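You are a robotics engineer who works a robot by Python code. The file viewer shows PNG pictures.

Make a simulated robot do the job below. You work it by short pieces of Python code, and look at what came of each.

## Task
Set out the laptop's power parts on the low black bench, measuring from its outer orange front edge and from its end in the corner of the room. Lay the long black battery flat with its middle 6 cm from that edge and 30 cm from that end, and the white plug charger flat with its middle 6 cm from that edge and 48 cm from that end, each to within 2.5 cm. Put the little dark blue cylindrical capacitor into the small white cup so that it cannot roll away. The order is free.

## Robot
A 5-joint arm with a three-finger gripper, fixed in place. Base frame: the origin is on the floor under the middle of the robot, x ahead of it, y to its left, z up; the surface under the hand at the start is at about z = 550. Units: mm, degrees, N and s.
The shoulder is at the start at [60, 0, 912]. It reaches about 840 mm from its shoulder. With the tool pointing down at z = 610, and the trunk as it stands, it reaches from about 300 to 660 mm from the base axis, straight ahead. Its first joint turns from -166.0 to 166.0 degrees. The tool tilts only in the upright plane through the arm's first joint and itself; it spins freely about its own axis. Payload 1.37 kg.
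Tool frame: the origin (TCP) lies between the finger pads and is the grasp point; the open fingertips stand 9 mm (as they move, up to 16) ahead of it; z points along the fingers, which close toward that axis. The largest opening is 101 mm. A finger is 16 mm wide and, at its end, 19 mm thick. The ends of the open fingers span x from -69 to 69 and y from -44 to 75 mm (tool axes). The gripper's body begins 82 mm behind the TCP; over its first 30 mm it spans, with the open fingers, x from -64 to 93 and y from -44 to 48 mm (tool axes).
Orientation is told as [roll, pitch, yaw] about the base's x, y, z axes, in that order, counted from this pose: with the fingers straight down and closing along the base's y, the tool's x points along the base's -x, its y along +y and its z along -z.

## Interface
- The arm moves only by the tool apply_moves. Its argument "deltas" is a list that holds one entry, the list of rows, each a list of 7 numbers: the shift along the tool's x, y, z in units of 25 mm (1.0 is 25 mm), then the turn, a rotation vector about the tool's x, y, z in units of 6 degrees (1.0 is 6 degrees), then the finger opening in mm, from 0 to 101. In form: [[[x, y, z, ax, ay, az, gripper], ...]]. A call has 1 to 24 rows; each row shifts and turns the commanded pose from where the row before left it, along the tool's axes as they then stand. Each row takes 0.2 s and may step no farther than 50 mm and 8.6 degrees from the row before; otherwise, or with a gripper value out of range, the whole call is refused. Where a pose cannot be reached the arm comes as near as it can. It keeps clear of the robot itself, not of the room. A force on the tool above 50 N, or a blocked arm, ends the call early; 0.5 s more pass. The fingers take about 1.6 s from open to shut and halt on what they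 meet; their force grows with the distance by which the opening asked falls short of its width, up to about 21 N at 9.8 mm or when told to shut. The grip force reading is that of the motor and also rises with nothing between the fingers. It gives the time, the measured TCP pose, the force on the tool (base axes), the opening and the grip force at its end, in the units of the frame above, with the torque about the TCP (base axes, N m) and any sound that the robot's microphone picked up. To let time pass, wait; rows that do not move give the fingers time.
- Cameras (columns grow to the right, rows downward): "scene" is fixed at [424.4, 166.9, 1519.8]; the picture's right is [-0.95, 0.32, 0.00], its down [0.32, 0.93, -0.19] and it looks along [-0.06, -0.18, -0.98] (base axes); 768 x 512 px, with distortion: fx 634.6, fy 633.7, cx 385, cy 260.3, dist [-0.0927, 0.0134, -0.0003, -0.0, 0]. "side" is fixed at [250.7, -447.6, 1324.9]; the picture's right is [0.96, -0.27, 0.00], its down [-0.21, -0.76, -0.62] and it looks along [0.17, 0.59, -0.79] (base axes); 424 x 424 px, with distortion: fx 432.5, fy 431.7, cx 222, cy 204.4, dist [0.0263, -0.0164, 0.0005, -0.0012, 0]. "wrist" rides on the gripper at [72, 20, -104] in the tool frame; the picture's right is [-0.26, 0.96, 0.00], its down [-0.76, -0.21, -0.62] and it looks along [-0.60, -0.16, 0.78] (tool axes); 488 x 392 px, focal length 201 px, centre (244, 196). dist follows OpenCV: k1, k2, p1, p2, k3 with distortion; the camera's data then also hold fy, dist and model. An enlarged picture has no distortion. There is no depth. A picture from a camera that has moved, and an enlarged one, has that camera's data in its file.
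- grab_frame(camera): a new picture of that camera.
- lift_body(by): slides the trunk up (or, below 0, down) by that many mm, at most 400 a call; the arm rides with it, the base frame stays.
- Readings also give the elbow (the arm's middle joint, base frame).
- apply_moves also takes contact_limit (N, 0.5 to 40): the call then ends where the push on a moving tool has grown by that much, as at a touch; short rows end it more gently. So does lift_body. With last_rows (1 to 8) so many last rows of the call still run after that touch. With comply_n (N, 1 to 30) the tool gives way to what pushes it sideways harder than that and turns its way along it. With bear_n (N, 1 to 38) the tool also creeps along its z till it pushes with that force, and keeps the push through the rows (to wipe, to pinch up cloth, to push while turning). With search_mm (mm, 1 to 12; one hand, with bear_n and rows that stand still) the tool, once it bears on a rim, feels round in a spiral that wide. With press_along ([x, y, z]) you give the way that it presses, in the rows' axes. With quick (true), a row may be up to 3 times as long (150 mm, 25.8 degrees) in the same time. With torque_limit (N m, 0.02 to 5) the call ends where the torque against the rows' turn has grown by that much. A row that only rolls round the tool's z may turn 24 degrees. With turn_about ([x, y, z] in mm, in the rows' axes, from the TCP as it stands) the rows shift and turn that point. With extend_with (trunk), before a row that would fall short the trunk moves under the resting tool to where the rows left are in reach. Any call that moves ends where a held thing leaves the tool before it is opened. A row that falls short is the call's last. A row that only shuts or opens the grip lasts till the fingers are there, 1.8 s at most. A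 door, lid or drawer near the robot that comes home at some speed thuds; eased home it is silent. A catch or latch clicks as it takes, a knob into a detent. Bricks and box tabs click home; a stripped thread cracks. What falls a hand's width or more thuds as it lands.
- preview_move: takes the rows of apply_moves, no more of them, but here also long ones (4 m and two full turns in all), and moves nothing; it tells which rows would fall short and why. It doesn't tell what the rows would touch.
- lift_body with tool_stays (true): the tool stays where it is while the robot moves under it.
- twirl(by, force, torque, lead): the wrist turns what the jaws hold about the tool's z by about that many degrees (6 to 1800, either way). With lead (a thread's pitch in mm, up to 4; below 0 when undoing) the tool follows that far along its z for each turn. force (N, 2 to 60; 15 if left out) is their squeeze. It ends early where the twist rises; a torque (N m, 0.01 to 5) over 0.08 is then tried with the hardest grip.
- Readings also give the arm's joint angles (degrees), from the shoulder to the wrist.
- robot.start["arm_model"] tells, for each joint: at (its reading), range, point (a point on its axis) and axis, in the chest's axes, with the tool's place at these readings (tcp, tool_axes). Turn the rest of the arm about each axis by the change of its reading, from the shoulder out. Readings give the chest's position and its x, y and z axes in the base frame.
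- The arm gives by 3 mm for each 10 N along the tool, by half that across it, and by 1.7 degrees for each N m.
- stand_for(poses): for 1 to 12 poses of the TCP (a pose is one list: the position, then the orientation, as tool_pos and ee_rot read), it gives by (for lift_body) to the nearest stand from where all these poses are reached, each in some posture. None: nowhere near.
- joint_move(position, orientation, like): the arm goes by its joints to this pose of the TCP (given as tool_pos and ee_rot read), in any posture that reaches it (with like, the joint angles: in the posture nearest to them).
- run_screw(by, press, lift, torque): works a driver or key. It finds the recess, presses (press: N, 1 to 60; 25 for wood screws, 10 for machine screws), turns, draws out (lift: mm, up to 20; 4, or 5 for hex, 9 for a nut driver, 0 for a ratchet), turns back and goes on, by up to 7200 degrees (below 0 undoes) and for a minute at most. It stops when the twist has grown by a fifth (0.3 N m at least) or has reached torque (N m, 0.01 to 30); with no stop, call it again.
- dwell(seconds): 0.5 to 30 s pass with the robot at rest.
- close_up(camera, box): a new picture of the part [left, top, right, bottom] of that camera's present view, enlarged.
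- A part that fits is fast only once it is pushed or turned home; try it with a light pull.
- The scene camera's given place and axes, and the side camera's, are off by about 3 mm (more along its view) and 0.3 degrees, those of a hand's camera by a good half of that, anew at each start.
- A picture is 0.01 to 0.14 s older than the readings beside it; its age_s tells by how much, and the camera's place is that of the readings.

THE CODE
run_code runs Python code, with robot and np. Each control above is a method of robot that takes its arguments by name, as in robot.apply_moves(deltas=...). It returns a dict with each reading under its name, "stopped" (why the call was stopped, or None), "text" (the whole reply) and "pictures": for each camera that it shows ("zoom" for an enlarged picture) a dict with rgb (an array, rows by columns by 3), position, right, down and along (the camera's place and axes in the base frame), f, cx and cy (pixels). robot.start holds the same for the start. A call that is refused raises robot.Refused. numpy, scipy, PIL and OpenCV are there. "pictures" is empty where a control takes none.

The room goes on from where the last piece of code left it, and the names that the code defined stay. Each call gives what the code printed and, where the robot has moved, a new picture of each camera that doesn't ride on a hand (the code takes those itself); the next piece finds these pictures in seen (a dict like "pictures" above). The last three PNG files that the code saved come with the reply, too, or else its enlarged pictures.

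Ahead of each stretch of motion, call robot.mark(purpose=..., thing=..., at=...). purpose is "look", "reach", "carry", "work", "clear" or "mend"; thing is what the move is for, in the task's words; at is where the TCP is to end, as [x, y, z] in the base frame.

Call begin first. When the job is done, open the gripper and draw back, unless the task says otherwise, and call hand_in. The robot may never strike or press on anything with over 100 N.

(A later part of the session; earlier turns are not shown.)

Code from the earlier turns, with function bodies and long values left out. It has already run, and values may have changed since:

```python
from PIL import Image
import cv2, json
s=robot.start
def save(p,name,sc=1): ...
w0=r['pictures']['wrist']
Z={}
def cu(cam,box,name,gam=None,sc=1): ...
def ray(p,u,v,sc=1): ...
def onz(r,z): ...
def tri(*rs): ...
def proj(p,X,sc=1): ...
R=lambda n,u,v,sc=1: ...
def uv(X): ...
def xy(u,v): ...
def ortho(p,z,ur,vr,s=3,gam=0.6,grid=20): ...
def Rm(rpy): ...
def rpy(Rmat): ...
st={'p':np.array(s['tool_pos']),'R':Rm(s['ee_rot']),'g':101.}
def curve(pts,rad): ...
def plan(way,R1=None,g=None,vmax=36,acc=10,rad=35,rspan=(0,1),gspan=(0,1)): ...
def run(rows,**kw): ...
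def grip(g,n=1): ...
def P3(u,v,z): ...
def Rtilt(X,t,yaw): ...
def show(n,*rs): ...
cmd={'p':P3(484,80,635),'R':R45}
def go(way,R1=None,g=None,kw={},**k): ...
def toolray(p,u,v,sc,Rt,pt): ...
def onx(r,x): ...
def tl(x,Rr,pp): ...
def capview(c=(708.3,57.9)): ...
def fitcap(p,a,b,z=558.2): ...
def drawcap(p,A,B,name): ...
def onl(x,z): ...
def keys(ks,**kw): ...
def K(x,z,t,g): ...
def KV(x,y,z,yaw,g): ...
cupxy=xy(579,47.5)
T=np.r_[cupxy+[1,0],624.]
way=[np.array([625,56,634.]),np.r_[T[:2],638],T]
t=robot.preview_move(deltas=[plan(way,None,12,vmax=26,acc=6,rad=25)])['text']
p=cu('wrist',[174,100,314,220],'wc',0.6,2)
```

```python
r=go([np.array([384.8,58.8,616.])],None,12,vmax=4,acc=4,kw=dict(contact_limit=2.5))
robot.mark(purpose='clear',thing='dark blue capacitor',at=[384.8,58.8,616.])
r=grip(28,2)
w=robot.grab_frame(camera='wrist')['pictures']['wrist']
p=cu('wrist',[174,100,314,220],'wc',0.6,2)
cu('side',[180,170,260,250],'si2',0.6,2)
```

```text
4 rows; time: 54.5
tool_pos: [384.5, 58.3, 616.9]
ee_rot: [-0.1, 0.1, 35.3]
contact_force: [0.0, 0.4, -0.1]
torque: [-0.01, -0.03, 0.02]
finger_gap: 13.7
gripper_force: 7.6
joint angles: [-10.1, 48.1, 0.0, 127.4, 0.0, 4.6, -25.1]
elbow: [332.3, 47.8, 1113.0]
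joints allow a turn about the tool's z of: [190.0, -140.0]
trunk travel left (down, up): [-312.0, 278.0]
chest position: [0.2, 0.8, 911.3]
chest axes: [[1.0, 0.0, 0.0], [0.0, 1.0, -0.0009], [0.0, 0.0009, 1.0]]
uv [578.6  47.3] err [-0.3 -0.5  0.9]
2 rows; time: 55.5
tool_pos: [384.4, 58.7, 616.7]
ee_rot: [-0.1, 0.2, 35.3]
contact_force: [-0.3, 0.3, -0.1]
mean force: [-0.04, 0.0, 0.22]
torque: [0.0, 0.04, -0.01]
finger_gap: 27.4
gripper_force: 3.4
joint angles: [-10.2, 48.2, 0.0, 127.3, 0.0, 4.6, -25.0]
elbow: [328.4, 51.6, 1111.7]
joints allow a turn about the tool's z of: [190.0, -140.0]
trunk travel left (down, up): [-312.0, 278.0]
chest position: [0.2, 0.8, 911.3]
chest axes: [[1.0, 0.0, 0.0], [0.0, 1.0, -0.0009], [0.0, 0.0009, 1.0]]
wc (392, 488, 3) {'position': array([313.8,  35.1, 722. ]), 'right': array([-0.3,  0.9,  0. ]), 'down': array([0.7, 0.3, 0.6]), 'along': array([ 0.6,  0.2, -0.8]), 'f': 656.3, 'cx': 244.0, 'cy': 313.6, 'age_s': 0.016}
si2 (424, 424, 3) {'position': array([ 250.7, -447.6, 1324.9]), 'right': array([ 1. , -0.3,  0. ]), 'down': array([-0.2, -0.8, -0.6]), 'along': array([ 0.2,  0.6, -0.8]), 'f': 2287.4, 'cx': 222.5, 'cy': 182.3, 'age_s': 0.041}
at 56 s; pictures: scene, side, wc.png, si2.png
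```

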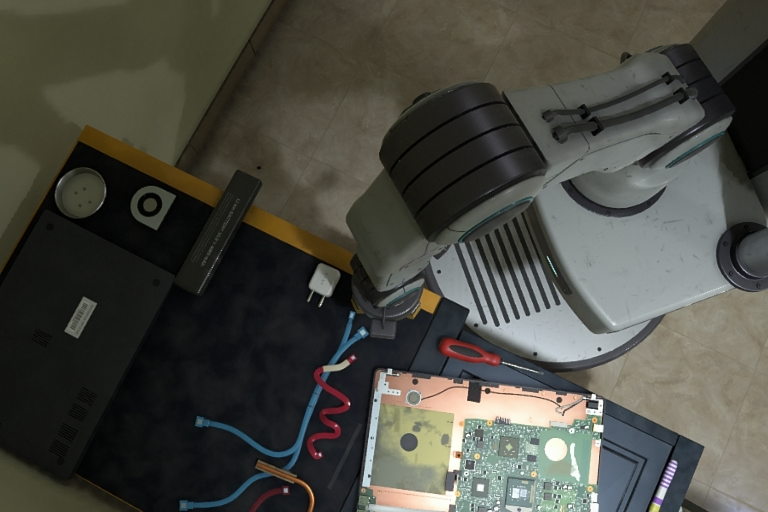

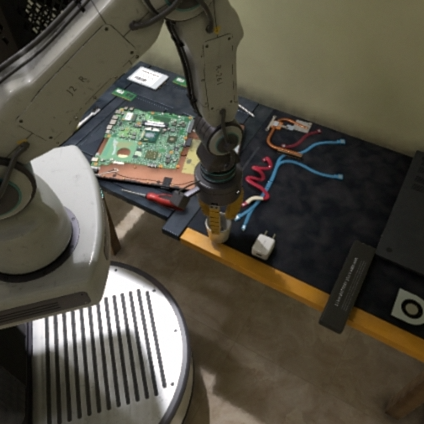

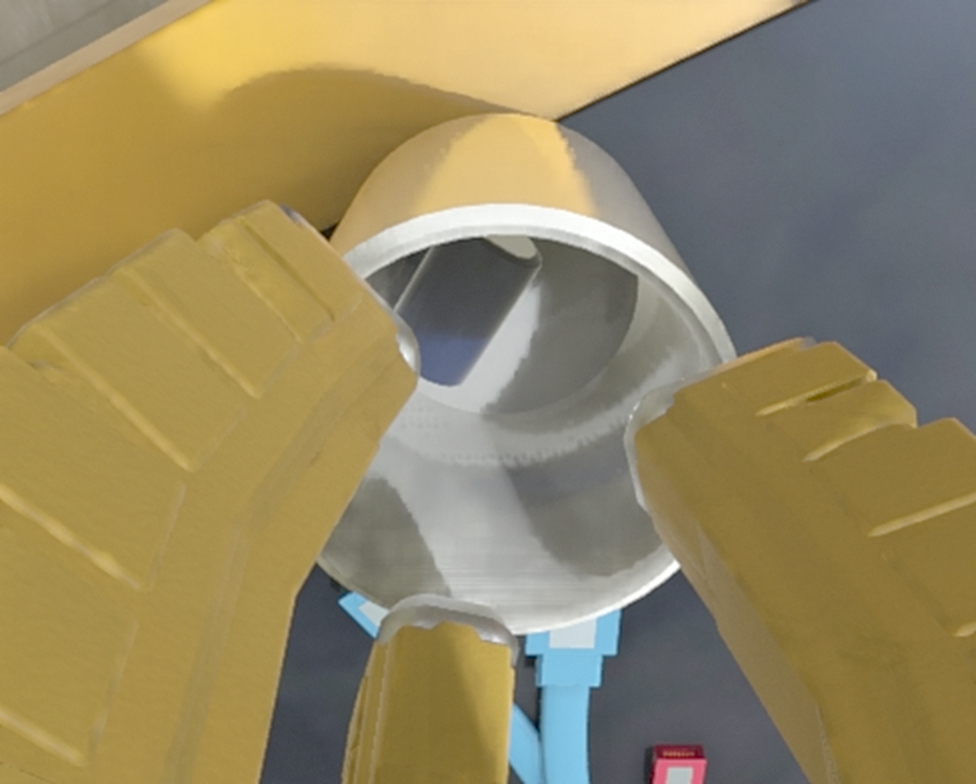

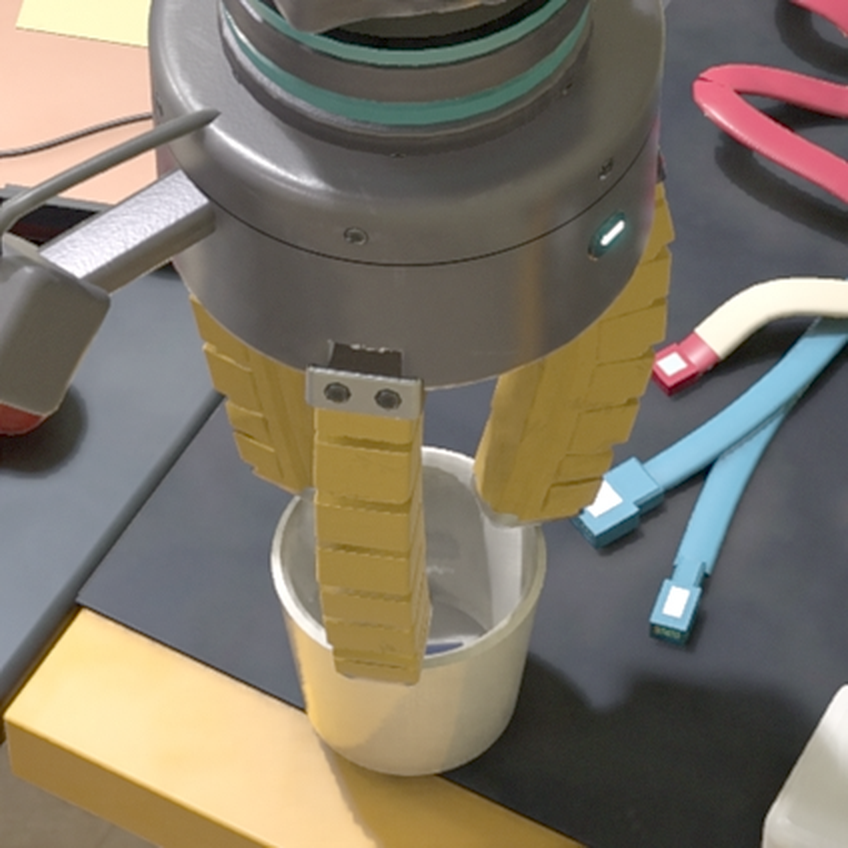

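```python
robot.mark(purpose='clear',thing='small white cup',at=[400.,0.,800.])
r=go([np.array([385,58.8,680.]),np.array([400,0,800.])],None,101,vmax=36,acc=10,rad=40,gspan=(.12,.7))
cu('scene',[60,110,440,340],'fin',0.6,1.5)
a=robot.close_up(camera='scene',box=[160,160,350,320])['pictures']['zoom']
b=robot.close_up(camera='scene',box=[350,270,425,330])['pictures']['zoom']; save(b,'cup.png')
Image.fromarray(ortho(a,569,(240,540),(-60,190),3.5)).save('o2.png')
```

```text
10 rows; time: 58.7
tool_pos: [400.0, -0.7, 799.9]
ee_rot: [-0.2, -0.2, 35.3]
contact_force: [0.3, 0.2, -0.2]
torque: [0.0, -0.03, 0.01]
finger_gap: 98.7
gripper_force: 0.0
joint angles: [0.1, 19.9, 0.0, 121.6, 0.0, 38.3, -35.4]
elbow: [208.4, 3.0, 1216.9]
joints allow a turn about the tool's z of: [200.0, -130.0]
trunk travel left (down, up): [-312.0, 278.0]
chest position: [-0.6, 0.1, 912.3]
chest axes: [[1.0, 0.0, 0.0002], [0.0, 1.0, -0.0007], [-0.0002, 0.0007, 1.0]]
uv [525.8  16.6] err [ 0.  -0.7 -0.1]
fin (512, 768, 3) {'position': array([ 424.4,  166.9, 1519.8]), 'right': array([-0.9,  0.3,  0. ]), 'down': array([ 0.3,  0.9, -0.2]), 'along': array([-0.1, -0.2, -1. ]), 'f': 1249.0, 'cx': 659.0, 'cy': 327.7, 'age_s': 0.057}
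at 59 s; pictures: scene, side, fin.png, cup.png, o2.png
```

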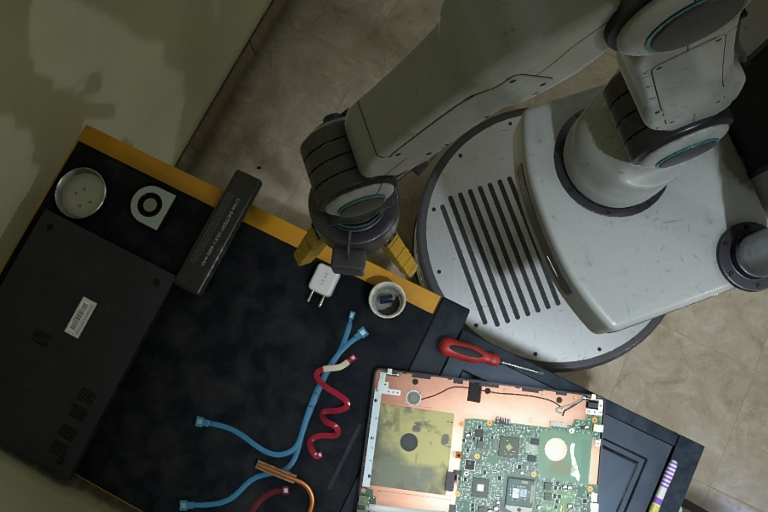

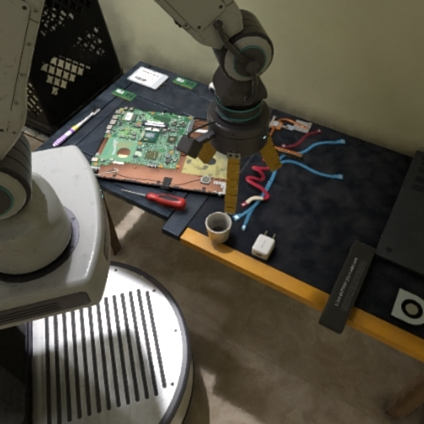

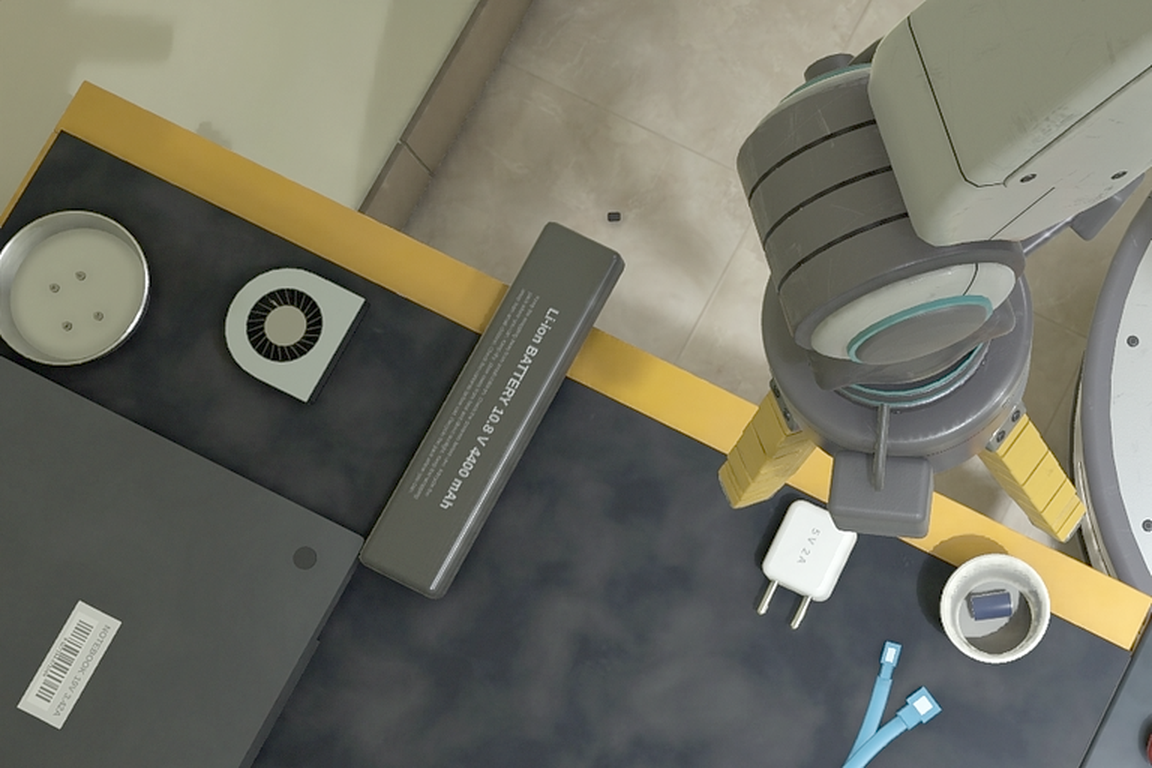

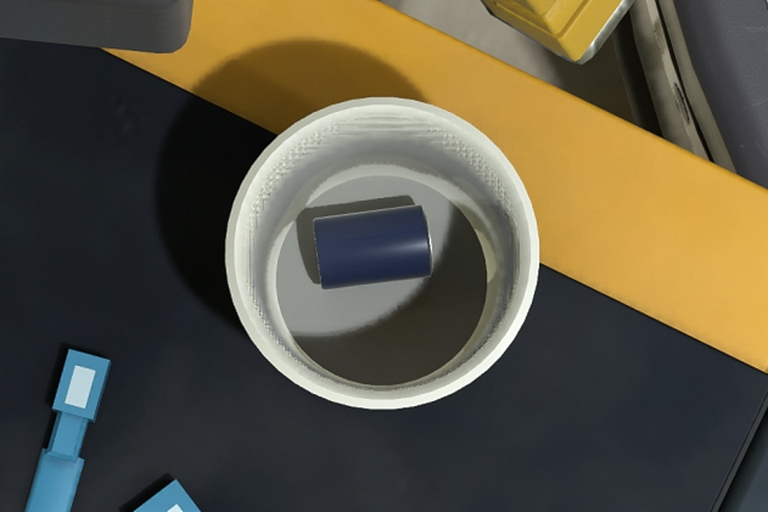

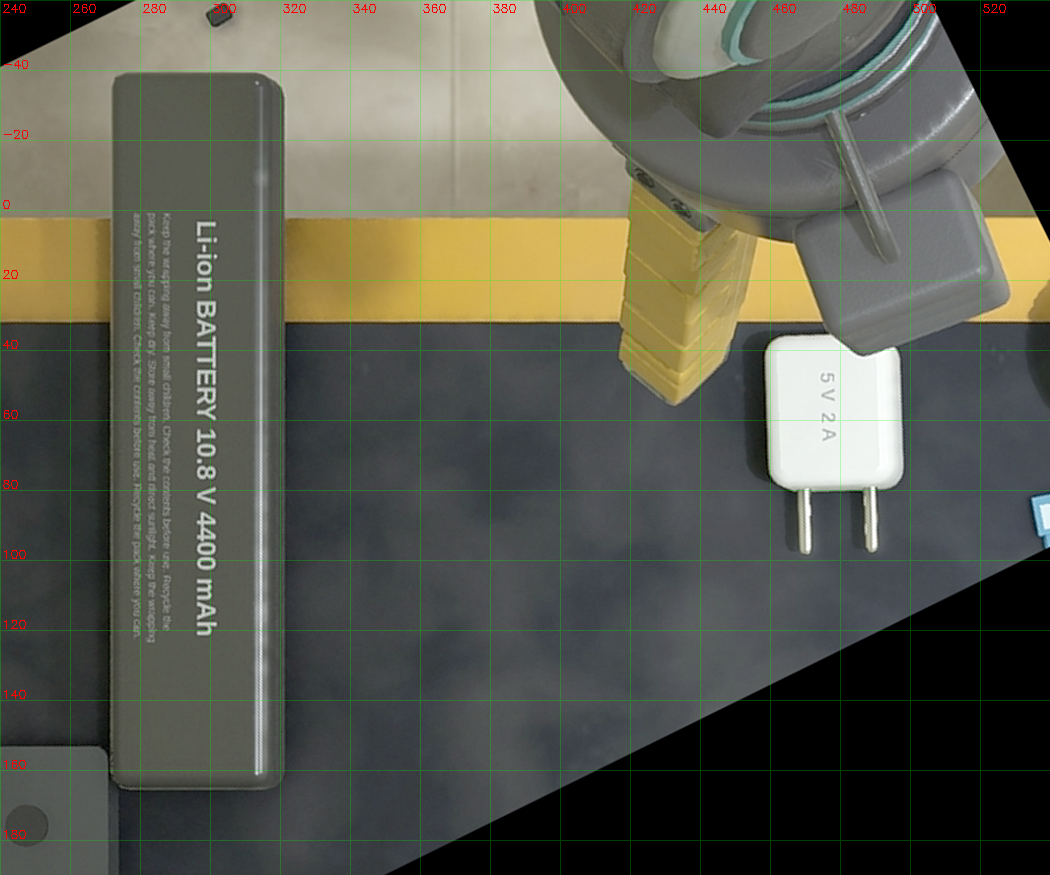

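```python
cu('scene',[239,152,279,182],'floor',0.7)
X=onz(ray(seen['scene'],259,167),4); print(X,proj(w0,X,2),proj(s['pictures']['side'],X))
print('corner uv',uv([760.4,-386.7]),uv([782.8,-364]),uv([982.2,-165.2]))
out=[]
for c in('scene','side'):
    g0=cv2.cvtColor(np.asarray(s['pictures'][c]['rgb']).astype(np.uint8),cv2.COLOR_RGB2GRAY); g1=cv2.cvtColor(np.asarray(seen[c]['rgb']).astype(np.uint8),cv2.COLOR_RGB2GRAY)
    im=(255*(np.dstack([g0,g1,g1])/255.)**.6).astype(np.uint8); Image.fromarray(cv2.resize(im,None,fx=1.7,fy=1.7)).save('diff_'+c+'.png')
```

```text
floor (512, 768, 3) {'position': array([ 424.4,  166.9, 1519.8]), 'right': array([-0.9,  0.3,  0. ]), 'down': array([ 0.3,  0.9, -0.2]), 'along': array([-0.1, -0.2, -1. ]), 'f': 9456.9, 'cx': 2273.2, 'cy': 1656.2, 'age_s': 0.057}
[ 553.8 -435.4    4. ] [331.3 236.3] [336.6 499.8]
corner uv [-2.  -0.7] [-1.7 31.2] [ -1.7 312.8]
at 59 s; pictures: floor.png, diff_scene.png, diff_side.png
```

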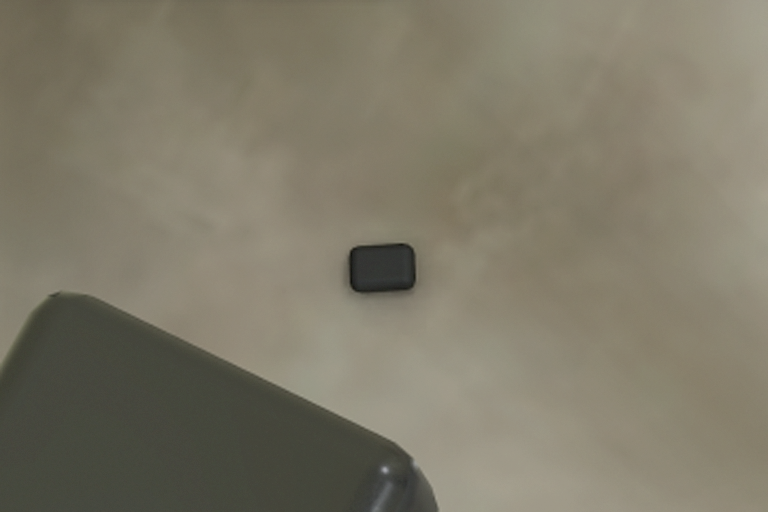

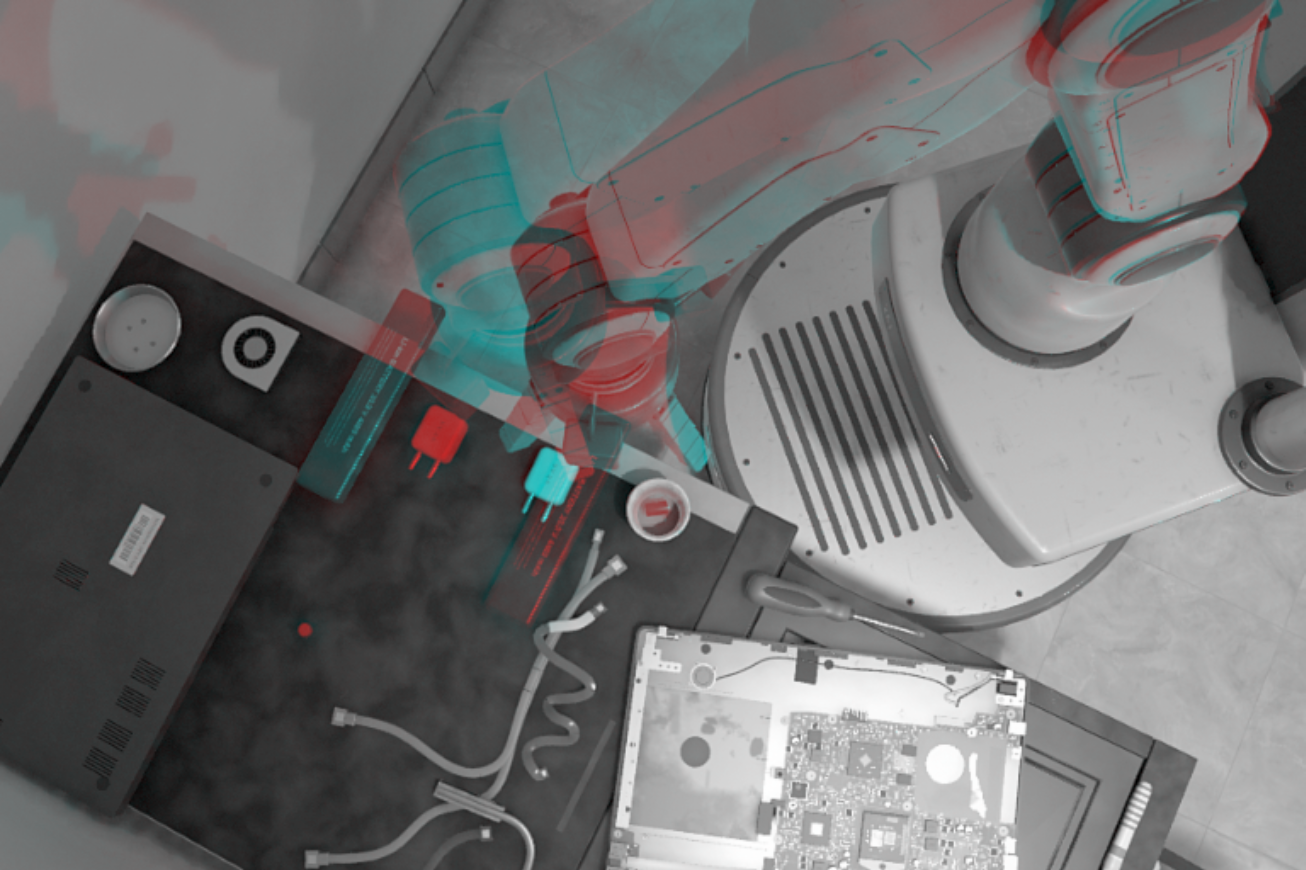

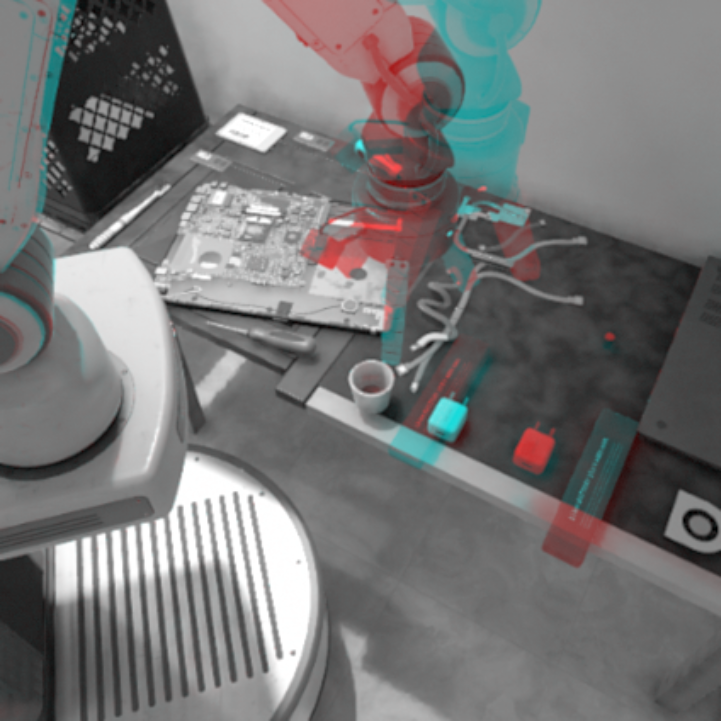

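Request:
hand_in()

```text
Handed in.
```

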